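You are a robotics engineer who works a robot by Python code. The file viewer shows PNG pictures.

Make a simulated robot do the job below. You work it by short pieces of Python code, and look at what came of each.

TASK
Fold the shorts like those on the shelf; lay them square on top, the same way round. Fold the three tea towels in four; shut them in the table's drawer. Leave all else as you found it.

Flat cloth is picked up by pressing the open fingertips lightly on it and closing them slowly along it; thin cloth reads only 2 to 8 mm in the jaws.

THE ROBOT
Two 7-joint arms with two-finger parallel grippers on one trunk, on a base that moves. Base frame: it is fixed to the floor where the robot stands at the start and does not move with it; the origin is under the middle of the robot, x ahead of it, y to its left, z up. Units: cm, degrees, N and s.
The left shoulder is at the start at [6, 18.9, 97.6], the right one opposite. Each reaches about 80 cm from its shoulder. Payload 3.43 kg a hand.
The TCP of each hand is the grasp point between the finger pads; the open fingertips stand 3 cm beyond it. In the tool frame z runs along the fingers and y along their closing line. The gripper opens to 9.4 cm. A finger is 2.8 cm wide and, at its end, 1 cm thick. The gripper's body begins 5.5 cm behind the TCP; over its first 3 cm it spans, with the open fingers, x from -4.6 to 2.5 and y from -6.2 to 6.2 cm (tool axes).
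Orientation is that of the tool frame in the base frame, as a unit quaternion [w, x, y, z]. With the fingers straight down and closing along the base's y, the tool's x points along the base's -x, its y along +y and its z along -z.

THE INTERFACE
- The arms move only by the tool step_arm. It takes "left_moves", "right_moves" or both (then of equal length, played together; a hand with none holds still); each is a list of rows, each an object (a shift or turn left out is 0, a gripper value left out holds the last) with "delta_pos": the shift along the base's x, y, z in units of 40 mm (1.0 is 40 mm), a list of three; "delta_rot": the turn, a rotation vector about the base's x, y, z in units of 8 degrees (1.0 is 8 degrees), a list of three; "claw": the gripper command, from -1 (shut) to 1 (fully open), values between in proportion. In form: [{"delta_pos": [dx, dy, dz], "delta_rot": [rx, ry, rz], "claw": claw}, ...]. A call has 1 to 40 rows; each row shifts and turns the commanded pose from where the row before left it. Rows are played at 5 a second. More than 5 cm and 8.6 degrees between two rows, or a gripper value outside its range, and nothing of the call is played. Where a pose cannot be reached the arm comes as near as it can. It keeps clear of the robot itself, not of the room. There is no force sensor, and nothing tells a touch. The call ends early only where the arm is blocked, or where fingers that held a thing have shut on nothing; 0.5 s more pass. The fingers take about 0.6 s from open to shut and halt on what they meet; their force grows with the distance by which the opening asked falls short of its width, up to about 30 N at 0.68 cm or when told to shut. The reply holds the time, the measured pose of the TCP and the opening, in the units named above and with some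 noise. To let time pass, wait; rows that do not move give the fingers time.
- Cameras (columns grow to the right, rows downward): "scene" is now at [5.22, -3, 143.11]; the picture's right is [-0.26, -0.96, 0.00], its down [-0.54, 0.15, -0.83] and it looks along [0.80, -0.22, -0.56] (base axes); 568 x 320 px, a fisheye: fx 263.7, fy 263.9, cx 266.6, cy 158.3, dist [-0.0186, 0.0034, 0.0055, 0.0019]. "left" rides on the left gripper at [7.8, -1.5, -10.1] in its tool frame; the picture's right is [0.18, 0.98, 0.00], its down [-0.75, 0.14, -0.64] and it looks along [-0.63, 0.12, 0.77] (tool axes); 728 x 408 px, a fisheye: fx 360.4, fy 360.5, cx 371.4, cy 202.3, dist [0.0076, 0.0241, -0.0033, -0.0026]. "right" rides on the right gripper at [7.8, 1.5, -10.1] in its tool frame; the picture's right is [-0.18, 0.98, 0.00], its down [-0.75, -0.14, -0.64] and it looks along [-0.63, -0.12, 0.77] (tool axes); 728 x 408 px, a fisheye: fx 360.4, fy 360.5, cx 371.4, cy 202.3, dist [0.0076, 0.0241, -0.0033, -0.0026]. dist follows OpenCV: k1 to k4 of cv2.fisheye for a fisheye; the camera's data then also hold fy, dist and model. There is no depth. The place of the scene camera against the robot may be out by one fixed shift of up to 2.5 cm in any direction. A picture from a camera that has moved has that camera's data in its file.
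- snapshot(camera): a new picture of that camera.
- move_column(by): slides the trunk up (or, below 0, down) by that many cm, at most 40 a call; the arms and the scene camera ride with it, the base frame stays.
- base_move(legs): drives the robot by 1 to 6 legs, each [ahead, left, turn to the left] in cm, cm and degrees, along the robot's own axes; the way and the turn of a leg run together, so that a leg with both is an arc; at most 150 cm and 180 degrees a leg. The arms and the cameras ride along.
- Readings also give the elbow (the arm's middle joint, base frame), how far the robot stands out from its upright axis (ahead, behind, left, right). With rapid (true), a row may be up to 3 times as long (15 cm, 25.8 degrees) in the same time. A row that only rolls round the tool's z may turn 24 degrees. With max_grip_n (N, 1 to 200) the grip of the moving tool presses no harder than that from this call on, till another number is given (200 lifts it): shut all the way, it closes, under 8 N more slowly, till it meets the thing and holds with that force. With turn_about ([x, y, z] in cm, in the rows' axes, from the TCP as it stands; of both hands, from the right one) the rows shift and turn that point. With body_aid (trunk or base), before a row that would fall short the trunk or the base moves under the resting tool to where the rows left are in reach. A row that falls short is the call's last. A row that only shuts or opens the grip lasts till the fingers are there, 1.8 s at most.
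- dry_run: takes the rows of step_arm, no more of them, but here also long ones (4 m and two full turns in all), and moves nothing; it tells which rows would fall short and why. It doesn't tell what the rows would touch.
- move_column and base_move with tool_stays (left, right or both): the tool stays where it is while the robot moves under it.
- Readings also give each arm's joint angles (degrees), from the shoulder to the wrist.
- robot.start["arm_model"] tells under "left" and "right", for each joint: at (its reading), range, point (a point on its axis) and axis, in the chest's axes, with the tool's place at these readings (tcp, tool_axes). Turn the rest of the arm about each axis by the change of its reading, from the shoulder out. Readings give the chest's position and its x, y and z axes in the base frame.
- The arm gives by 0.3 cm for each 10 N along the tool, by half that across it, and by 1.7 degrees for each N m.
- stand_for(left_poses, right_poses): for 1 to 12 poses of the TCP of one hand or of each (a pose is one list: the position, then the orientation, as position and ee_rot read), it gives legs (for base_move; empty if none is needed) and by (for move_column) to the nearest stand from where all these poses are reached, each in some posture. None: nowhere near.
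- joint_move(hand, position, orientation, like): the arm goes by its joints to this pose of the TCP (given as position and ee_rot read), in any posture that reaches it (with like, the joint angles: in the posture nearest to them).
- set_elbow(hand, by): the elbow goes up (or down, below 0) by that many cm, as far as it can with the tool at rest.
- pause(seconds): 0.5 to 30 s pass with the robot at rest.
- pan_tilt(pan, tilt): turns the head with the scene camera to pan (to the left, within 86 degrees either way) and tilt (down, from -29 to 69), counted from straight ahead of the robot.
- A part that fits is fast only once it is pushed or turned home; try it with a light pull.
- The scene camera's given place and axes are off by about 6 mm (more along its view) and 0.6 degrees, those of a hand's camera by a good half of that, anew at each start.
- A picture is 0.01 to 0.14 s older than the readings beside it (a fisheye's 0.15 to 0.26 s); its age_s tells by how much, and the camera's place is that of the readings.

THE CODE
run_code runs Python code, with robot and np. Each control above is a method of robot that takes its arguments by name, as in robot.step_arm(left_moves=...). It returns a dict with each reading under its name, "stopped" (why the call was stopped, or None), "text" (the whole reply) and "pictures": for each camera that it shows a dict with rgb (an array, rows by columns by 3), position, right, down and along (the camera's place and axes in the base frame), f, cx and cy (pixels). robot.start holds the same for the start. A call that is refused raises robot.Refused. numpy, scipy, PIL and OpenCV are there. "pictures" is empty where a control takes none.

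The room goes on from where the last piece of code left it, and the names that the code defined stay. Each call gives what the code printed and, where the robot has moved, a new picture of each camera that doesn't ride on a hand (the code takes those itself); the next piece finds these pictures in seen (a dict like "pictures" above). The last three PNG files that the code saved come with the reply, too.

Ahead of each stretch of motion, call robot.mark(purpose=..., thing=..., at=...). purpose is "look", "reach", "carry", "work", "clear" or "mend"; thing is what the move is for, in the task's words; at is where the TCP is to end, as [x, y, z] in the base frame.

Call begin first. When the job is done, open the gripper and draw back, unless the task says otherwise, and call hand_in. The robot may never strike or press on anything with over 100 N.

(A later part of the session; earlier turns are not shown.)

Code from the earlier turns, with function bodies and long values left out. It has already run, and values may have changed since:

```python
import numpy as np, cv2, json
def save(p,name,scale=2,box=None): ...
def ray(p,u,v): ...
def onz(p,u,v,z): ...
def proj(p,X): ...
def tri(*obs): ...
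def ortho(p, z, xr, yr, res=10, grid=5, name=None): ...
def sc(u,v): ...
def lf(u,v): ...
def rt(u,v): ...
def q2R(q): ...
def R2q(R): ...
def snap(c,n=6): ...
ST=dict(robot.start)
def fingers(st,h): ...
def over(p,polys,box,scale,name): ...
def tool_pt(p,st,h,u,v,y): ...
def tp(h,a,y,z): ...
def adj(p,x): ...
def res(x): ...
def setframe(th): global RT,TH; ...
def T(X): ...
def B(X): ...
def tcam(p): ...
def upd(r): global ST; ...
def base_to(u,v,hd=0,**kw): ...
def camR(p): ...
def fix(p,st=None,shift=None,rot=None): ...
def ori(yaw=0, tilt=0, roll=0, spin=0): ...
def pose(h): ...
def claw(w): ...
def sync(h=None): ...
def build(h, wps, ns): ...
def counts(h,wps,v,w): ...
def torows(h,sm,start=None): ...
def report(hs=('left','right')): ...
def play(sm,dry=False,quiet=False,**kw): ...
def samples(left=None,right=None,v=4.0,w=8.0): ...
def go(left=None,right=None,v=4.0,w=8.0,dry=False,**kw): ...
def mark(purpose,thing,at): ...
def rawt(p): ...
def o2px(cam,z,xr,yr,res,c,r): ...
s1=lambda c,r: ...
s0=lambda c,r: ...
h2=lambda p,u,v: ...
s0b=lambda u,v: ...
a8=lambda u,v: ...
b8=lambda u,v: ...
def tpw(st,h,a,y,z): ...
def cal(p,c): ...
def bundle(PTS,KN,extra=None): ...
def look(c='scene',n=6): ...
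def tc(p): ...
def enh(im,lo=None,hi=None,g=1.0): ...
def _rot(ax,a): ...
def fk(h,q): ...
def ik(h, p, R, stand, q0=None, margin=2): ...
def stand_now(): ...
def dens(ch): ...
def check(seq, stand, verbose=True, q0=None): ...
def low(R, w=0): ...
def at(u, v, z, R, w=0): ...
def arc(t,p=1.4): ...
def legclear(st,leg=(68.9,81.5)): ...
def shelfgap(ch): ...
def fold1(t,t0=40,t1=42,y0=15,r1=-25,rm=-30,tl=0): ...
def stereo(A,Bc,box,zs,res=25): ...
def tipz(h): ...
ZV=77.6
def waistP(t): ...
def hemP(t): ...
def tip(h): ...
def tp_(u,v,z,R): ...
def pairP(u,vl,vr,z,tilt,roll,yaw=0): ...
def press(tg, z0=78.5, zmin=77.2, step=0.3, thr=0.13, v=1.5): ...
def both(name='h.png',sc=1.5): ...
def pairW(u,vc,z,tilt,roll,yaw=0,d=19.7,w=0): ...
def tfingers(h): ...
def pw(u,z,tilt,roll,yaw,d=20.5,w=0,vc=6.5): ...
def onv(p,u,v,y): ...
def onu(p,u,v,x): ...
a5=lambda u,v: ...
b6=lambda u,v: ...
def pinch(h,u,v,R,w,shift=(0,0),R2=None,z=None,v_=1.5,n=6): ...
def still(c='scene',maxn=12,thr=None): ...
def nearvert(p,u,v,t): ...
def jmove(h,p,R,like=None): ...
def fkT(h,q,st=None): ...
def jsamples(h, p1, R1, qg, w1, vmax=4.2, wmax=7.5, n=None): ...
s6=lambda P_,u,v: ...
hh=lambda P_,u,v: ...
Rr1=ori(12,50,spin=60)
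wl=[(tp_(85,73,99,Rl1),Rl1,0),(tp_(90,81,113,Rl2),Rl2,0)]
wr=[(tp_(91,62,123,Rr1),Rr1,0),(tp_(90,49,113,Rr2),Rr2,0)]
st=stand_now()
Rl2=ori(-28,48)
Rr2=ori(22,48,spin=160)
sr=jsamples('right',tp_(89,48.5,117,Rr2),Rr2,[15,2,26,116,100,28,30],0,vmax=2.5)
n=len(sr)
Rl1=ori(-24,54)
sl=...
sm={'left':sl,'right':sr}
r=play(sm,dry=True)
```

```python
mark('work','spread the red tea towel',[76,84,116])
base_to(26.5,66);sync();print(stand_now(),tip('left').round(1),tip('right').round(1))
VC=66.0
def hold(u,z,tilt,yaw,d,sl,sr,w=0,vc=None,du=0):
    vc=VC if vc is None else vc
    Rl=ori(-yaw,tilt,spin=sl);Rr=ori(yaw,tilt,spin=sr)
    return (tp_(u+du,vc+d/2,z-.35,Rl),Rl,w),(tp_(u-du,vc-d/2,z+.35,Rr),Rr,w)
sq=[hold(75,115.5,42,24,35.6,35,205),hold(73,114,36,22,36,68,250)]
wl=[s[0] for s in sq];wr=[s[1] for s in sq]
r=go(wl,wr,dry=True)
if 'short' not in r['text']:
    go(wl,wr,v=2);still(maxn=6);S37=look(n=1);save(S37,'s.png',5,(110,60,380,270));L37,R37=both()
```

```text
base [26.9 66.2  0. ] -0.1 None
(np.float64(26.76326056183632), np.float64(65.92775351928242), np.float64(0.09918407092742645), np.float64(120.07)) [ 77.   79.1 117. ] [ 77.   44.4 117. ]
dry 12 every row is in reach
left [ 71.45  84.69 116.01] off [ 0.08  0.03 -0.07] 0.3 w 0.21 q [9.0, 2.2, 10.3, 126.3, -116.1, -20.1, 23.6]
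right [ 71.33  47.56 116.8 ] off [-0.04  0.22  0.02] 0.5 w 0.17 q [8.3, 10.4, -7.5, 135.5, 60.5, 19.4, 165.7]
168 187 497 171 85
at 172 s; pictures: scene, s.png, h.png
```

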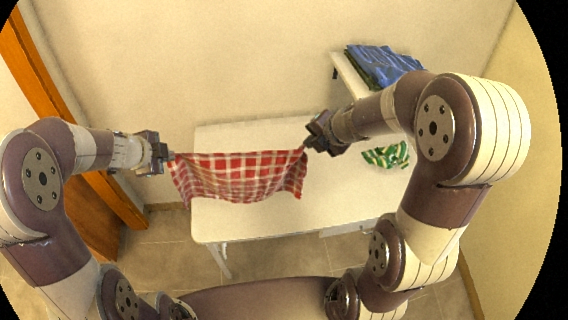

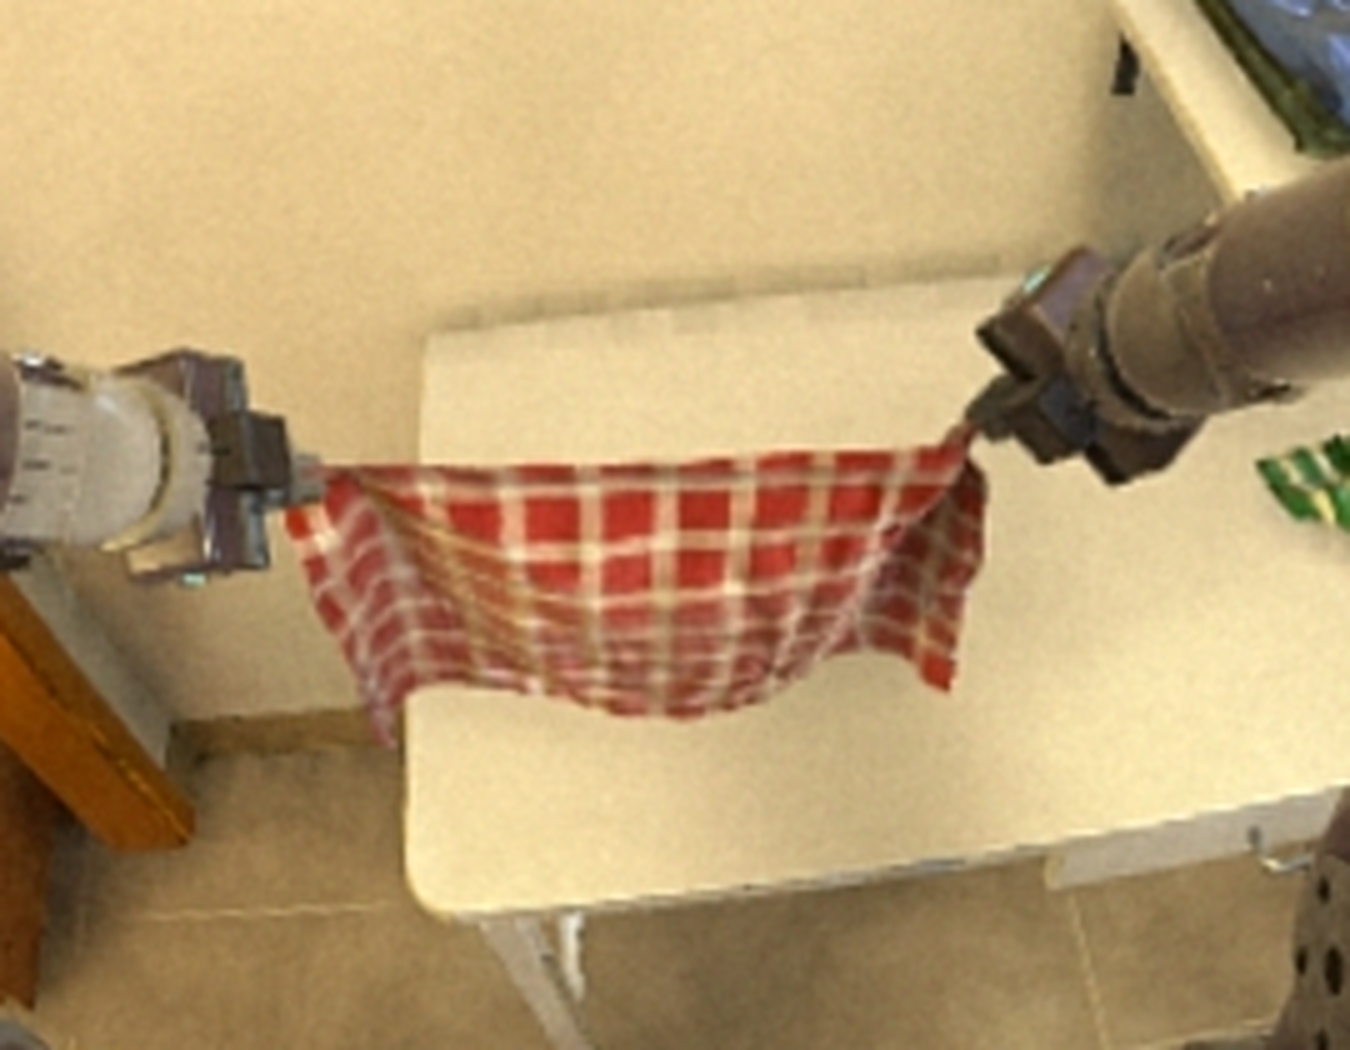

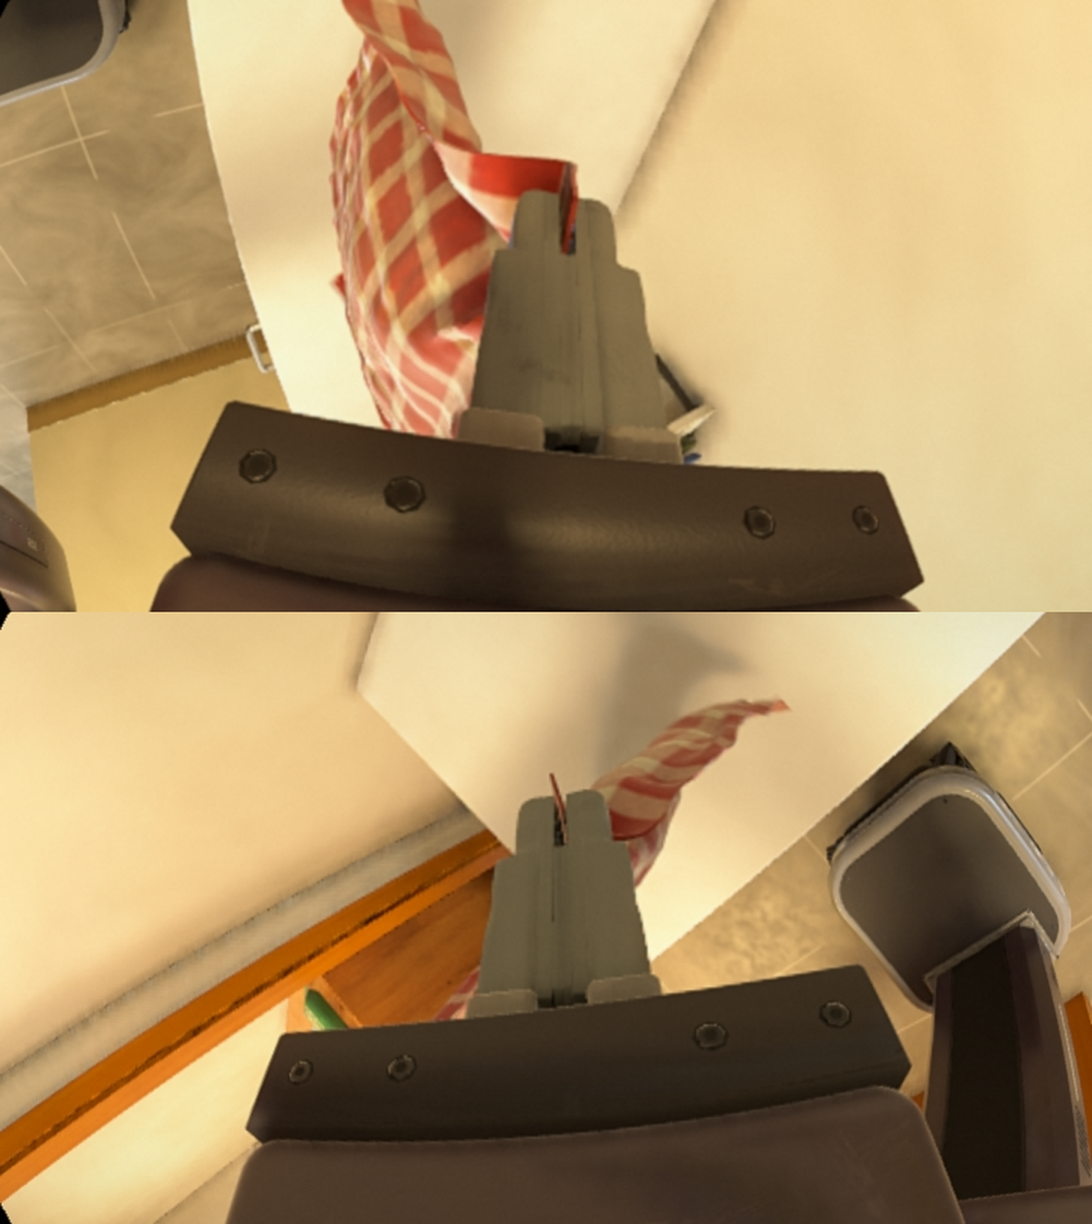

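```python
sq=[hold(66,112,32,24,36.2,66,246),hold(68.5,106.5,34,24,36.3,66,246),hold(80,97,40,22,36.3,70,250),hold(95.5,86.5,45,20,36.3,72,252)]
wl=[s[0] for s in sq];wr=[s[1] for s in sq]
r=go(wl,wr,v=2.5,dry=True)
if 'short' not in r['text']:
    mark('work','lay out the red tea towel',wl[-1][0]);go(wl,wr,v=2.5)
    S38=look();ortho(S38,ZV+.1,(58,110),(38,95),res=18,name='o.png')
```

```text
dry 20 every row is in reach
left [93.52 84.95 88.38] off [0.01 0.07 0.11] 0.4 w 0.21 q [6.1, 59.4, 34.0, 52.4, -68.2, -19.9, -24.2]
right [93.38 47.32 89.  ] off [-0.12  0.2   0.03] 0.2 w 0.17 q [5.8, 62.8, 21.7, 64.6, 121.0, 20.9, 110.4]
at 178 s; pictures: scene, o.png
```

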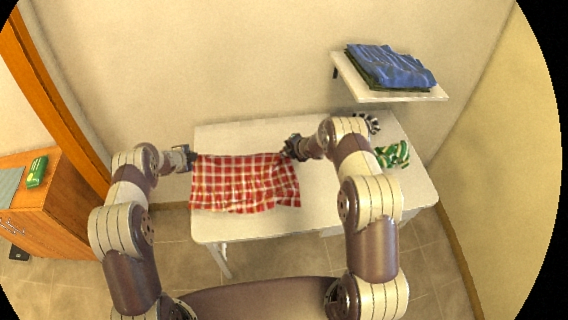

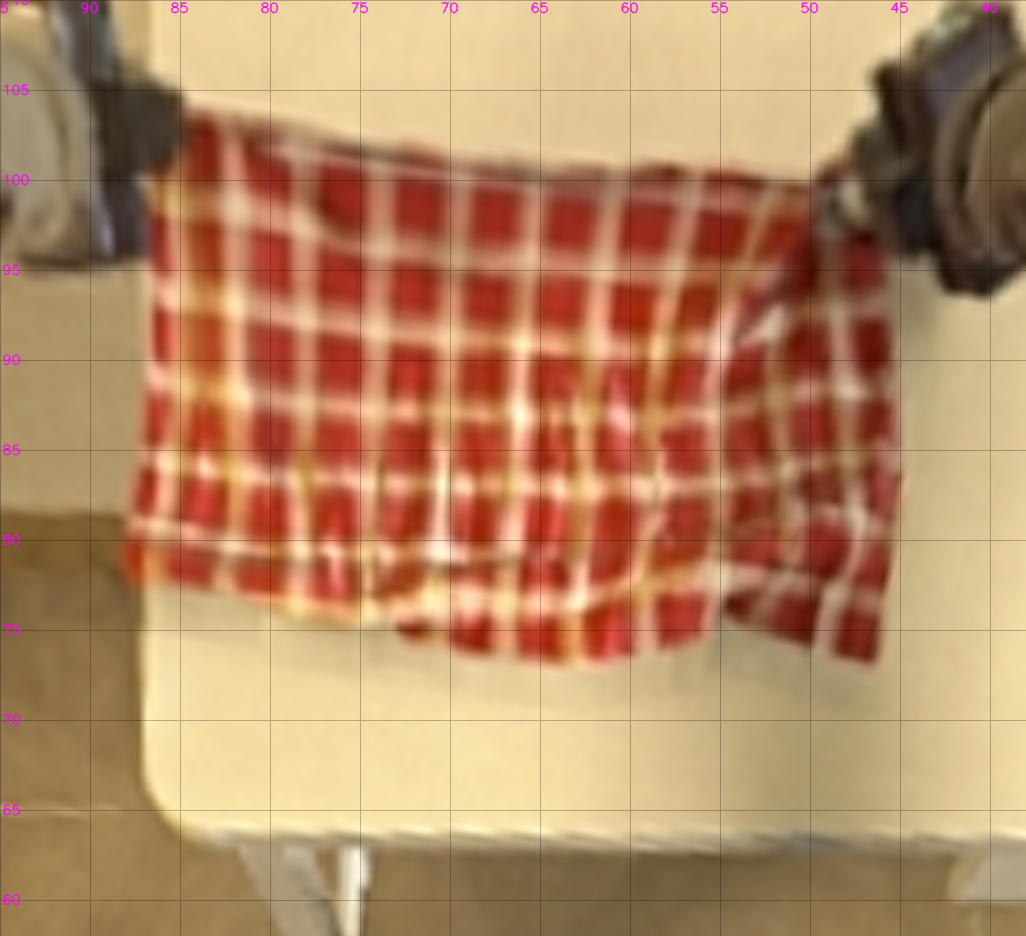

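```python
L38,R38=both();save(S38,'s.png',10,(180,140,315,225))
```

```text
at 178 s; pictures: h.png, s.png
```

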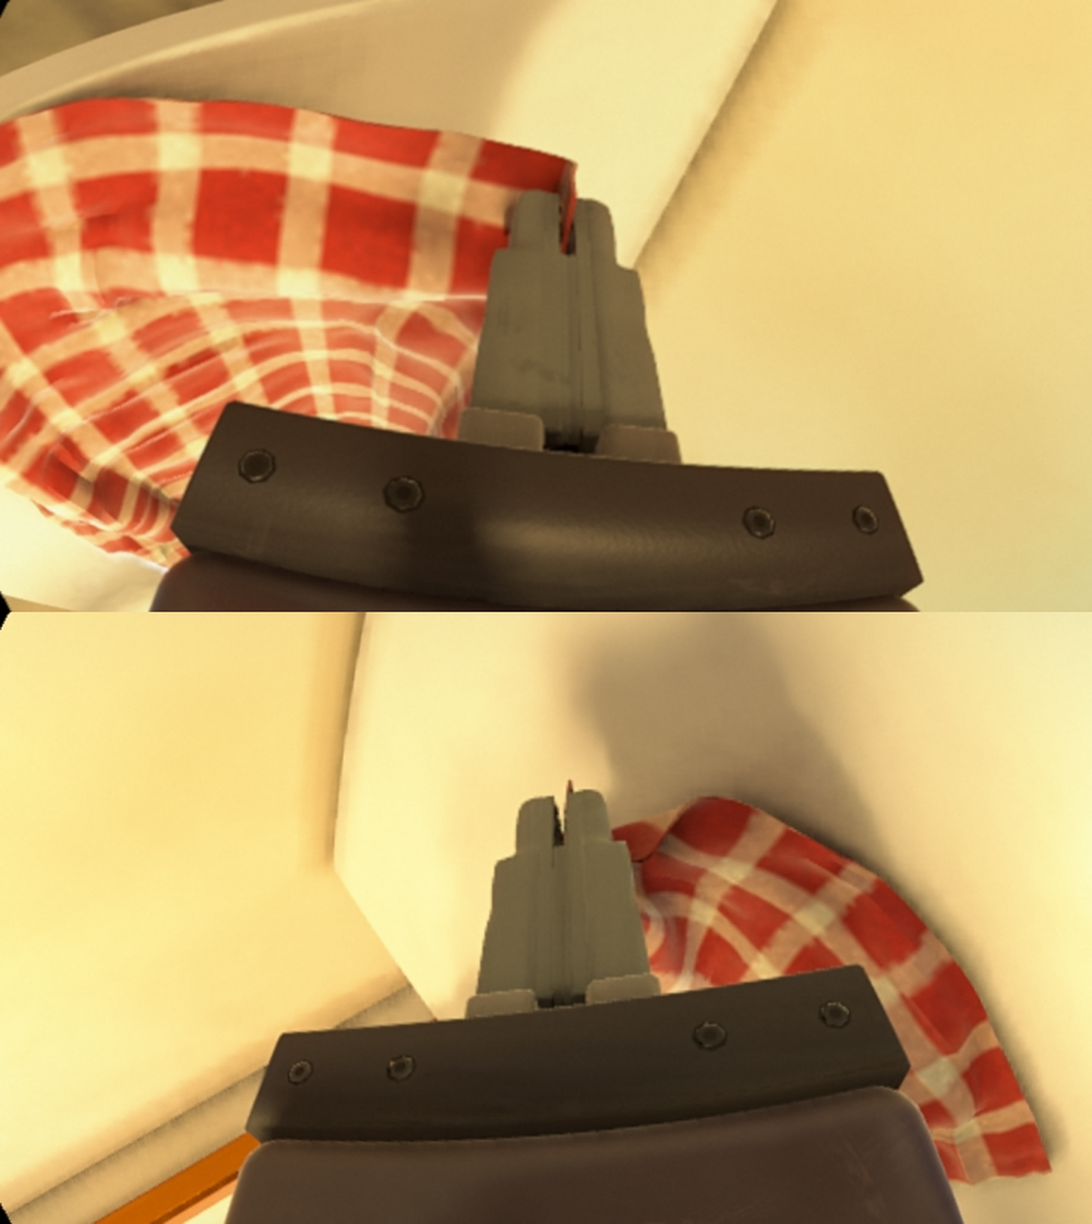

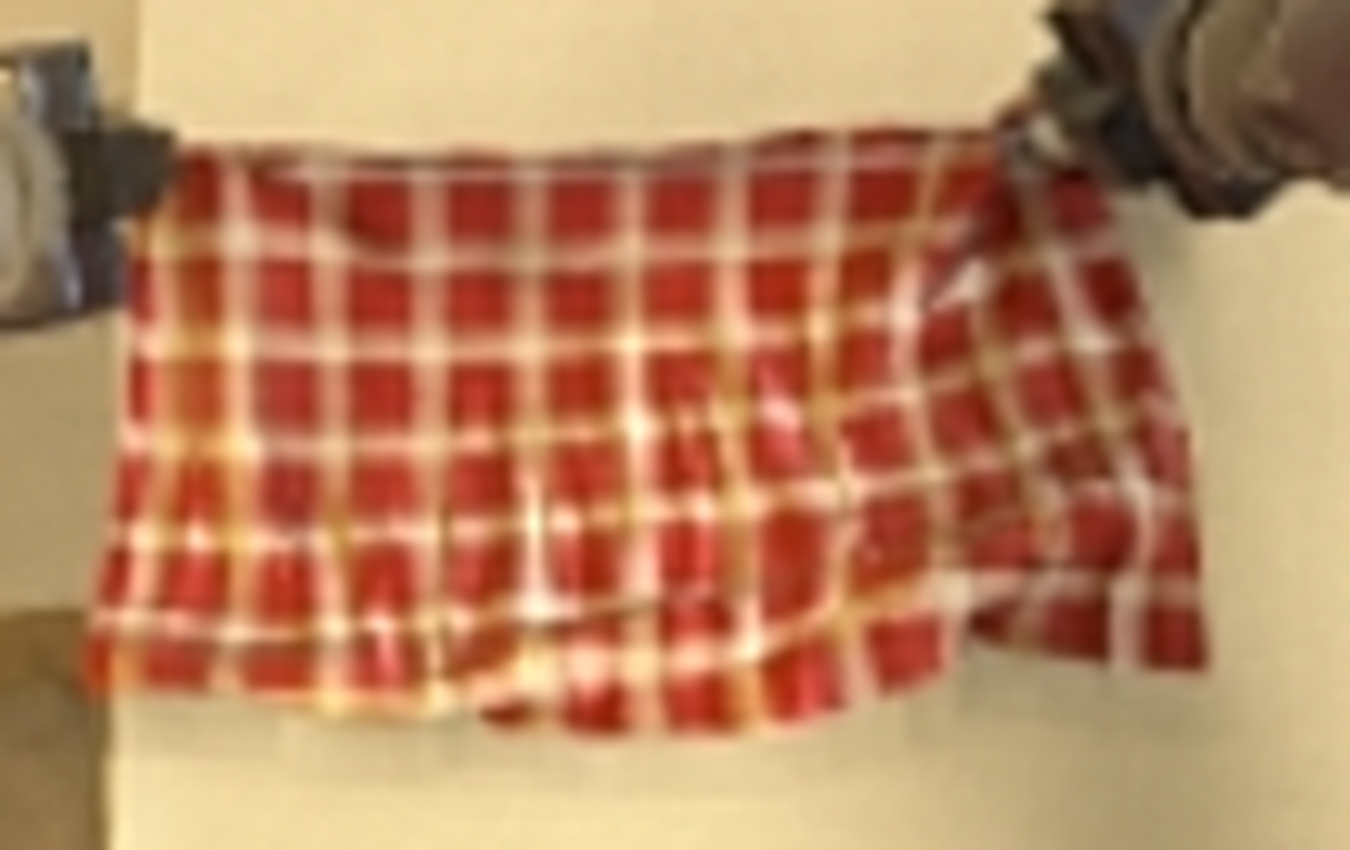

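```python
VC=63.5
sq=[hold(80,103,38,22,36.4,70,250,vc=65),hold(70,112,32,24,36.6,66,246),hold(59.5,111,26,28,36.8,62,242),hold(59.5,103,24,28,36.8,62,242)]
sq2=[hold(70,100.5,32,24,36.8,66,246),hold(81,94,40,22,36.8,70,250),hold(90.5,86.5,45,20,36.8,72,252)]
wl=[s[0] for s in sq+sq2];wr=[s[1] for s in sq+sq2]
r=go(wl,wr,v=3,dry=True)
```

```text
dry 34 every row is in reach
at 178 s; pictures: scene
```

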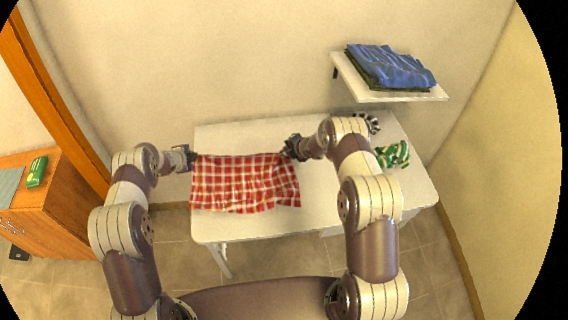

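```python
mark('mend','the tucked edge of the red tea towel',wl[3][0]);go(wl[:4],wr[:4],v=2.8)
S39=look(n=1);save(S39,'s.png',5,(110,110,380,320));L39=look('left',1);save(L39,'l.png',1.5)
```

```text
left [ 58.47  82.38 105.43] off [ 0.05 -0.09  0.04] 0.5 w 0.21 q [4.2, -16.3, 40.3, 134.4, -92.5, -12.5, 0.6]
right [ 58.31  44.72 106.15] off [-0.11  0.19  0.06] 0.3 w 0.17 q [19.4, -8.8, 29.6, 138.4, 77.5, 18.0, 120.7]
at 183 s; pictures: scene, s.png, l.png
```

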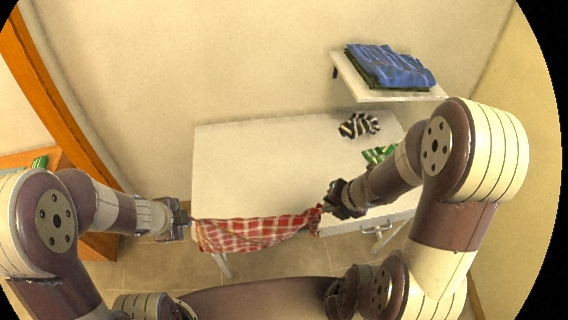

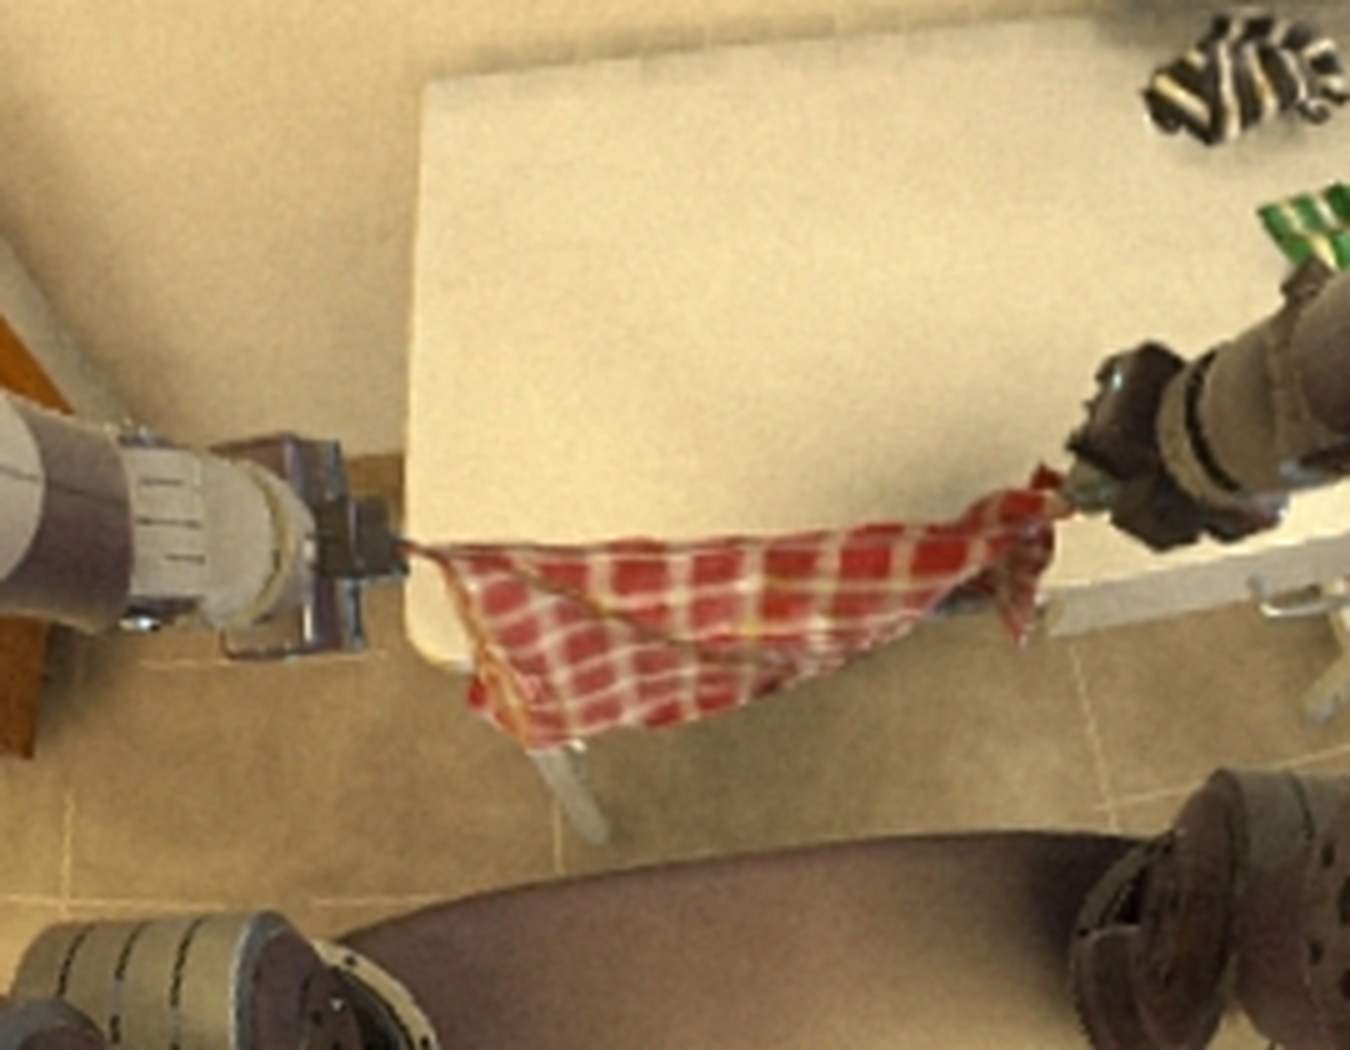

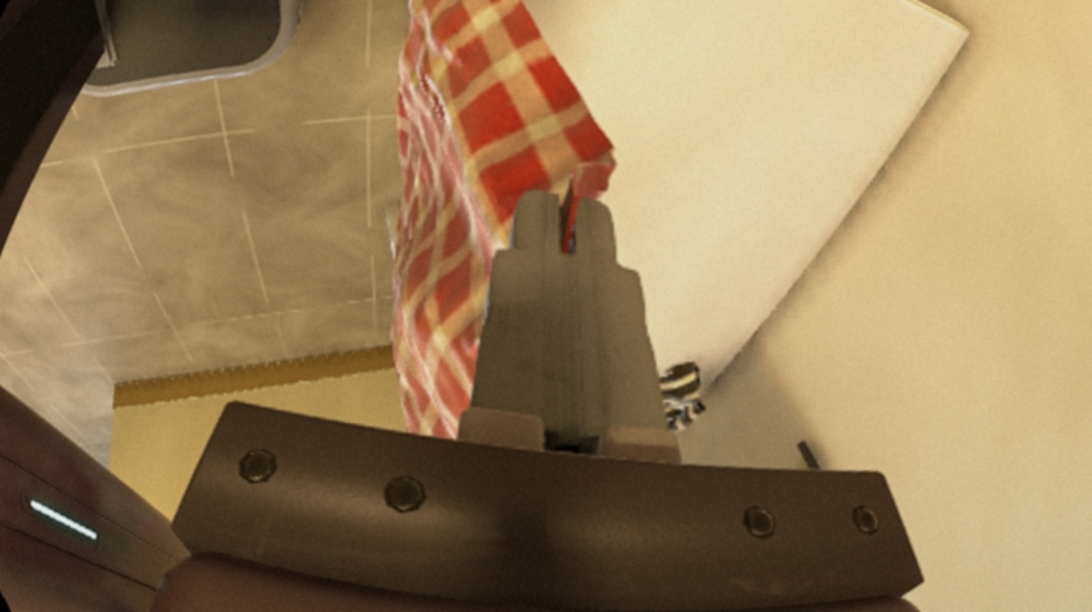

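```python
still(maxn=8);S39=look(n=1);save(S39,'s.png',8,(175,185,345,275));L39=look('left',1);save(L39,'l.png',1.5);R39=look('right',1);save(R39,'r.png',1.5)
```

```text
0
at 185 s; pictures: s.png, l.png, r.png
```

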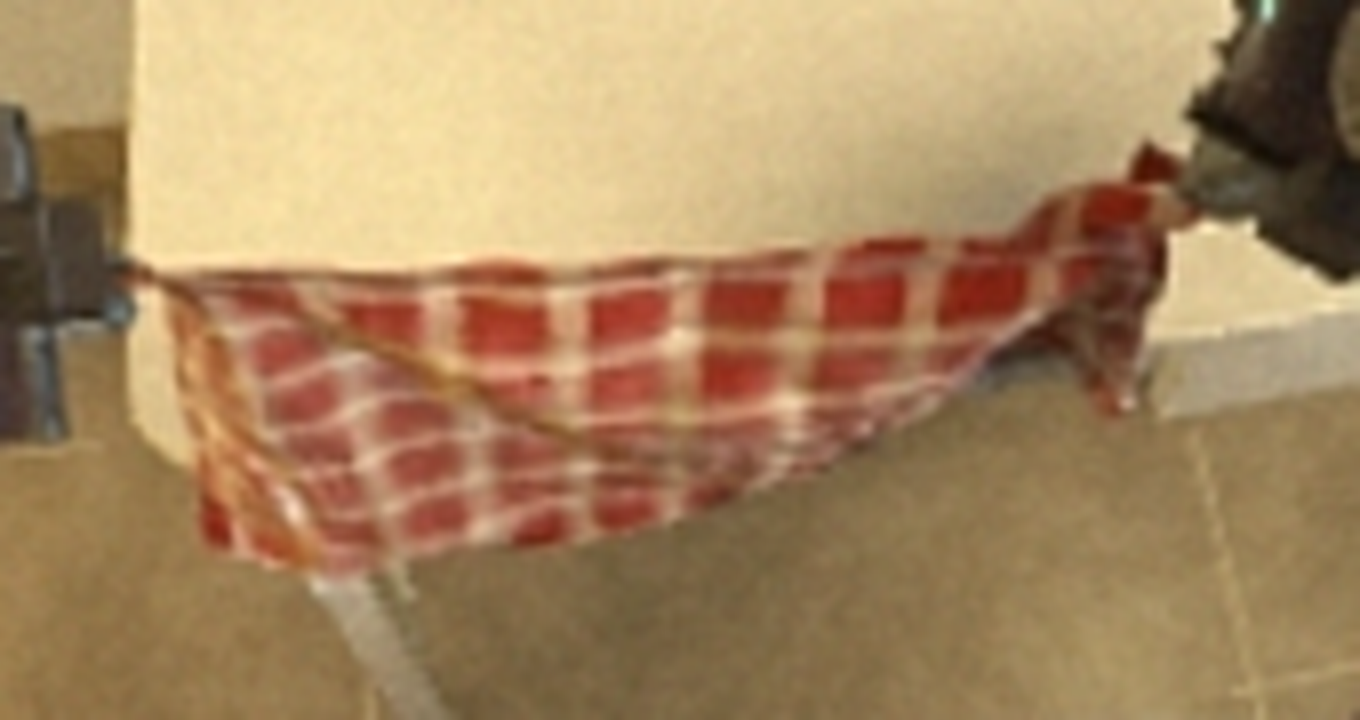

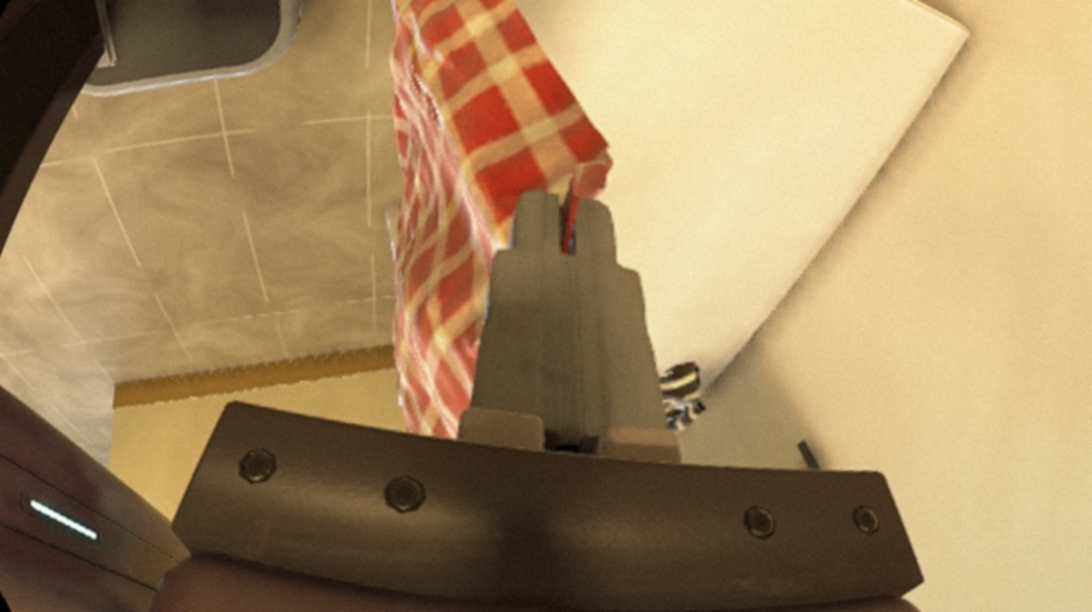

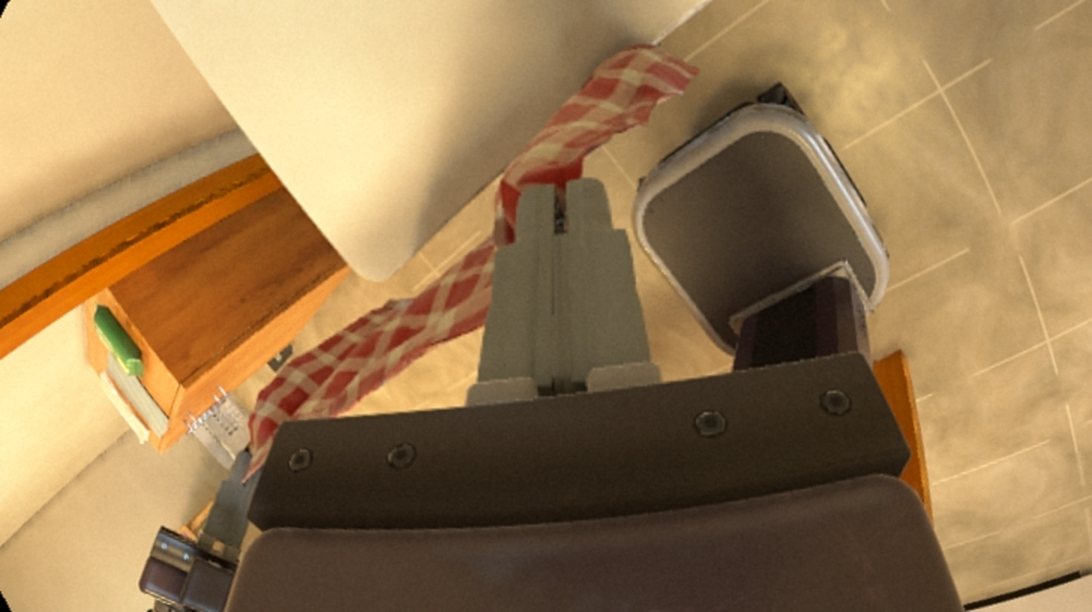

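```python
sq2=[hold(68,99.5,30,25,36.6,65,245),hold(79,93.5,39,22,36.6,70,250),hold(90.5,86.5,45,20,36.6,72,252)]
wl=[s[0] for s in sq2];wr=[s[1] for s in sq2]
mark('work','lay out the red tea towel',wl[-1][0]);go(wl,wr,v=2.2)
S40=look();ortho(S40,ZV+.1,(58,110),(36,93),res=18,name='o.png');
```

```text
left [88.66 82.52 88.33] off [ 0.16 -0.    0.06] 0.2 w 0.21 q [3.5, 42.9, 58.1, 49.2, -53.0, -21.0, -38.0]
right [88.53 44.58 89.02] off [0.02 0.1  0.05] 0.3 w 0.17 q [10.2, 44.0, 52.6, 54.5, 119.5, 23.9, 108.2]
at 189 s; pictures: scene, o.png
```

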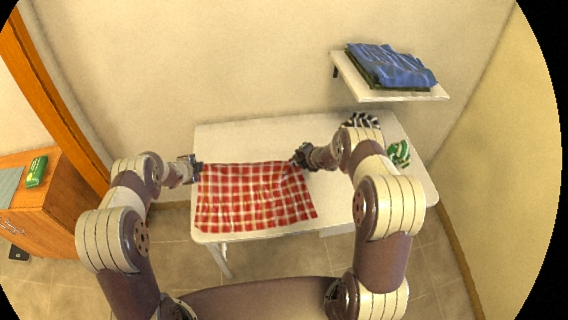

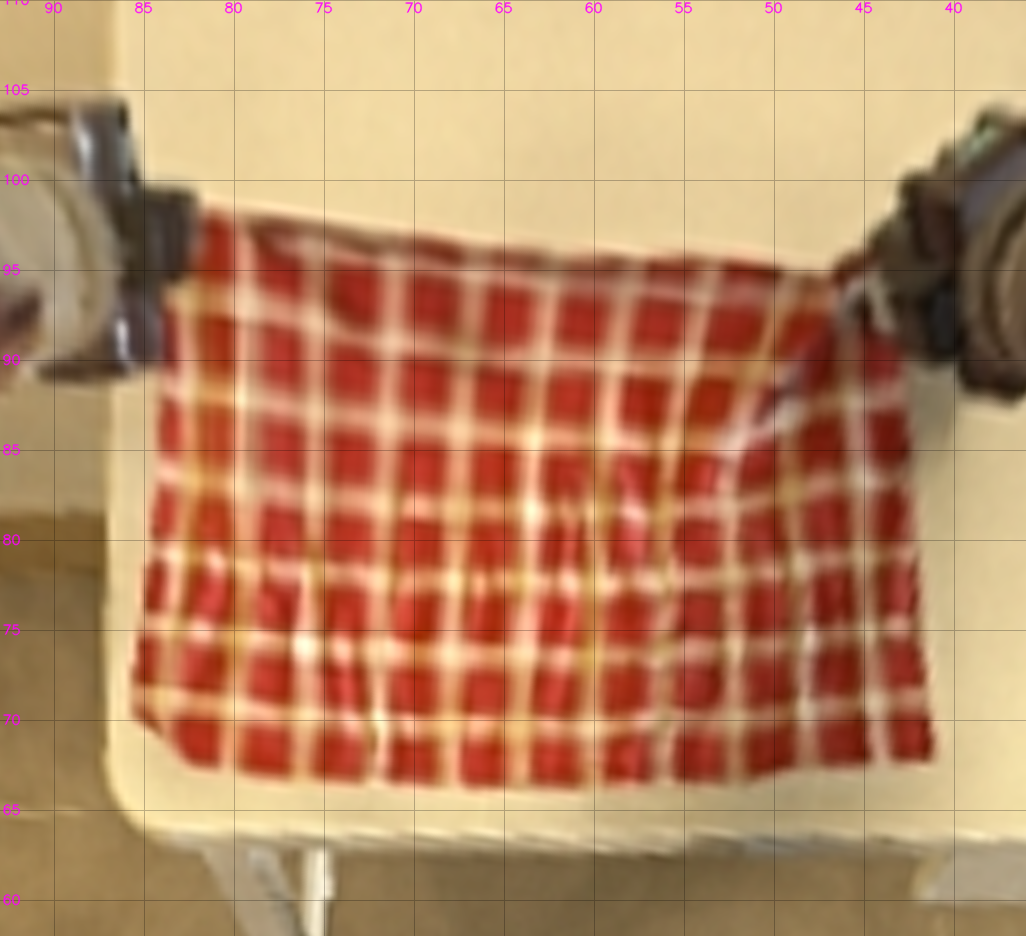

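```python
VC=64.6
sq=[hold(84,91,42,22,36.6,70,250,vc=64),hold(76,88.5,40,23,36.6,68,248),hold(70.6,83,38,25,36.6,66,246),hold(69.3,80.8,38,25,36.6,66,246)]
wl=[s[0] for s in sq];wr=[s[1] for s in sq]
r=go(wl,wr,v=2,dry=True)
if 'short' not in r['text']:
    mark('work','fold the red tea towel in half',wl[-1][0]);go(wl,wr,v=2)
    S41=look();ortho(S41,ZV+.3,(58,100),(36,93),res=18,name='o.png');L41,R41=both()
```

```text
dry 15 every row is in reach
left [67.69 83.63 82.84] off [ 0.06 -0.05  0.03] 0.4 w 0.21 q [9.7, 23.4, 83.6, 73.5, -34.1, -38.7, -66.8]
right [67.52 45.63 83.56] off [-0.11  0.11  0.05] 0.3 w 0.17 q [16.4, 22.6, 81.7, 75.4, 138.3, 37.7, 66.7]
at 193 s; pictures: scene, o.png, h.png
```

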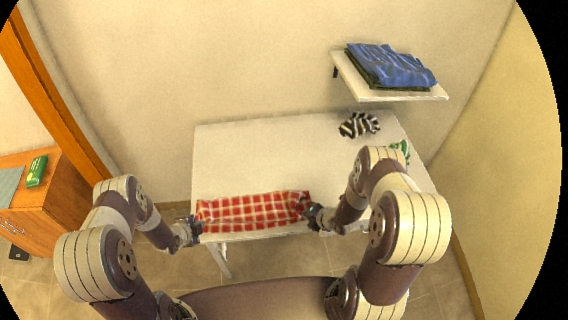

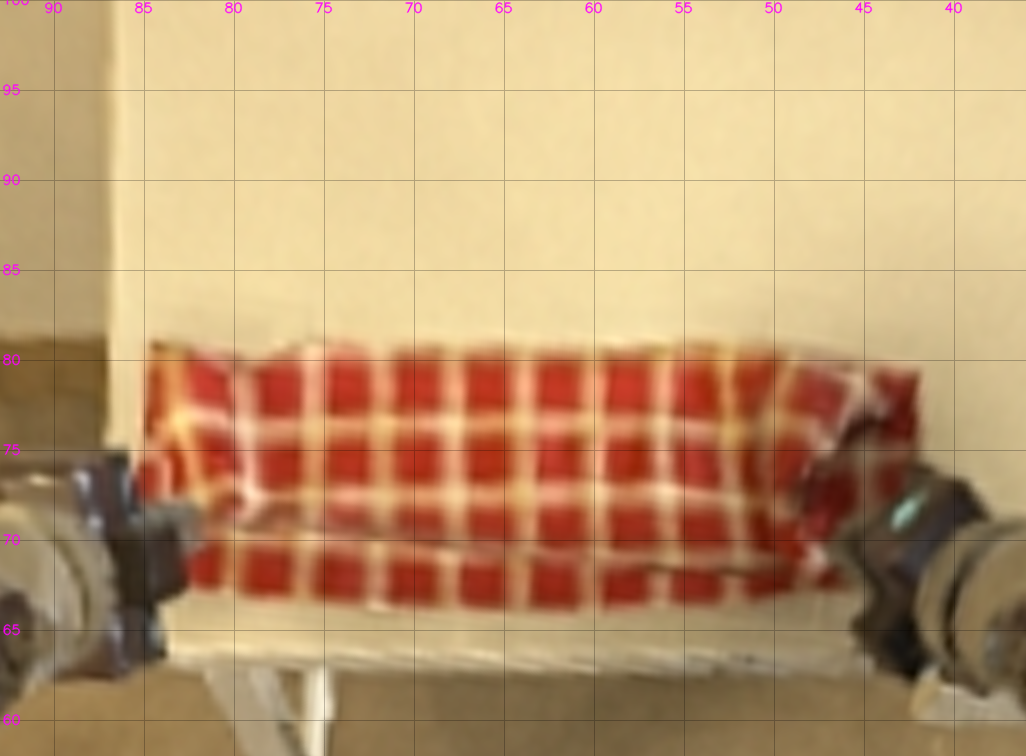

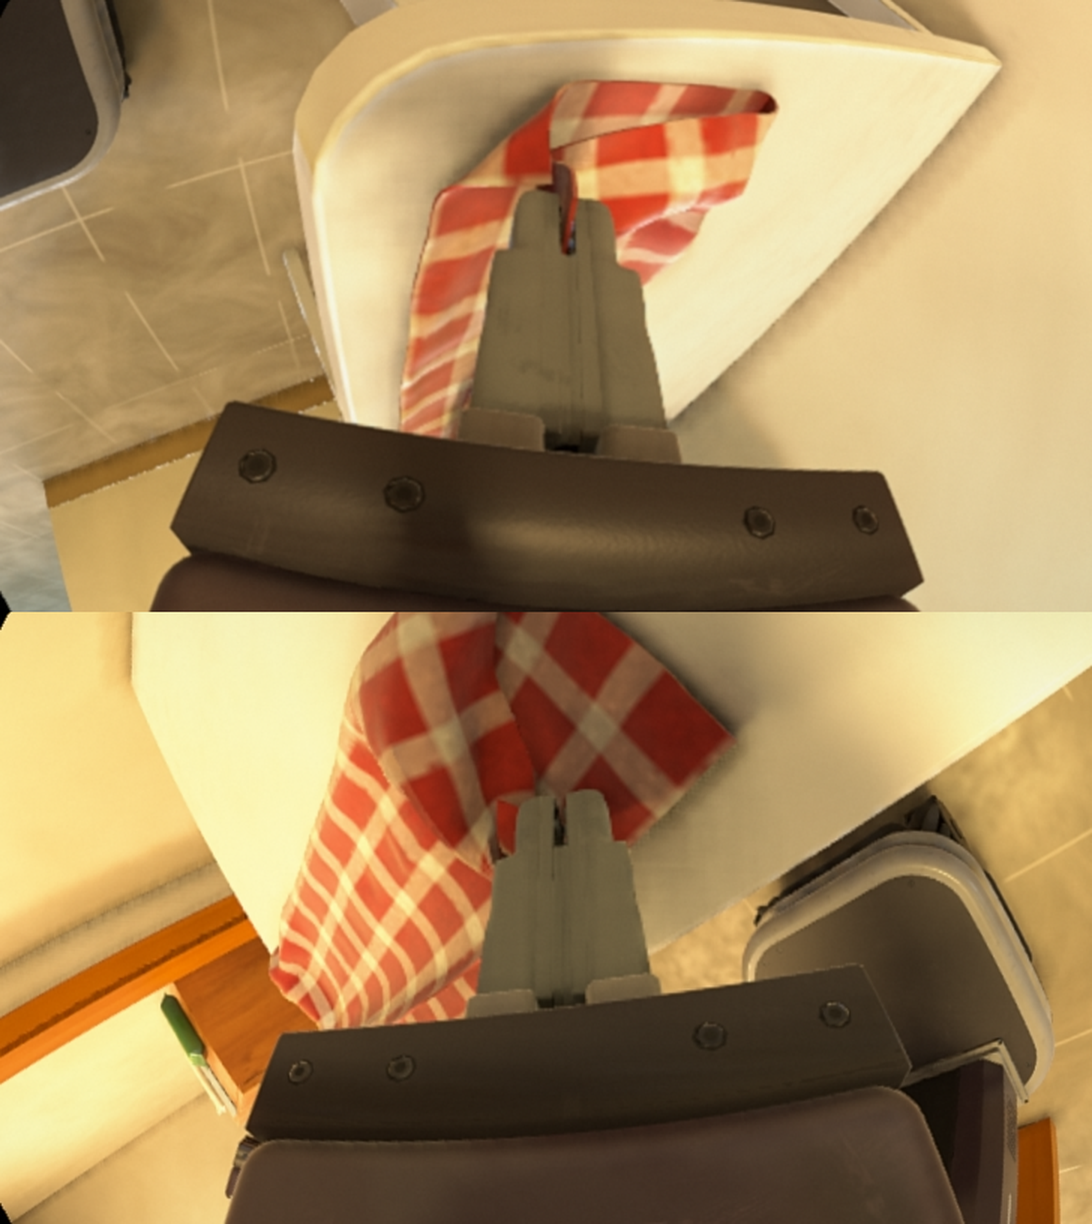

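```python
S41=look(n=12);save(S41,'s.png',10,(185,175,325,245));save(L41,'a.png',4,(230,20,560,300));save(R41,'b.png',4,(160,0,500,290))
```

```text
at 193 s; pictures: s.png, a.png, b.png
```

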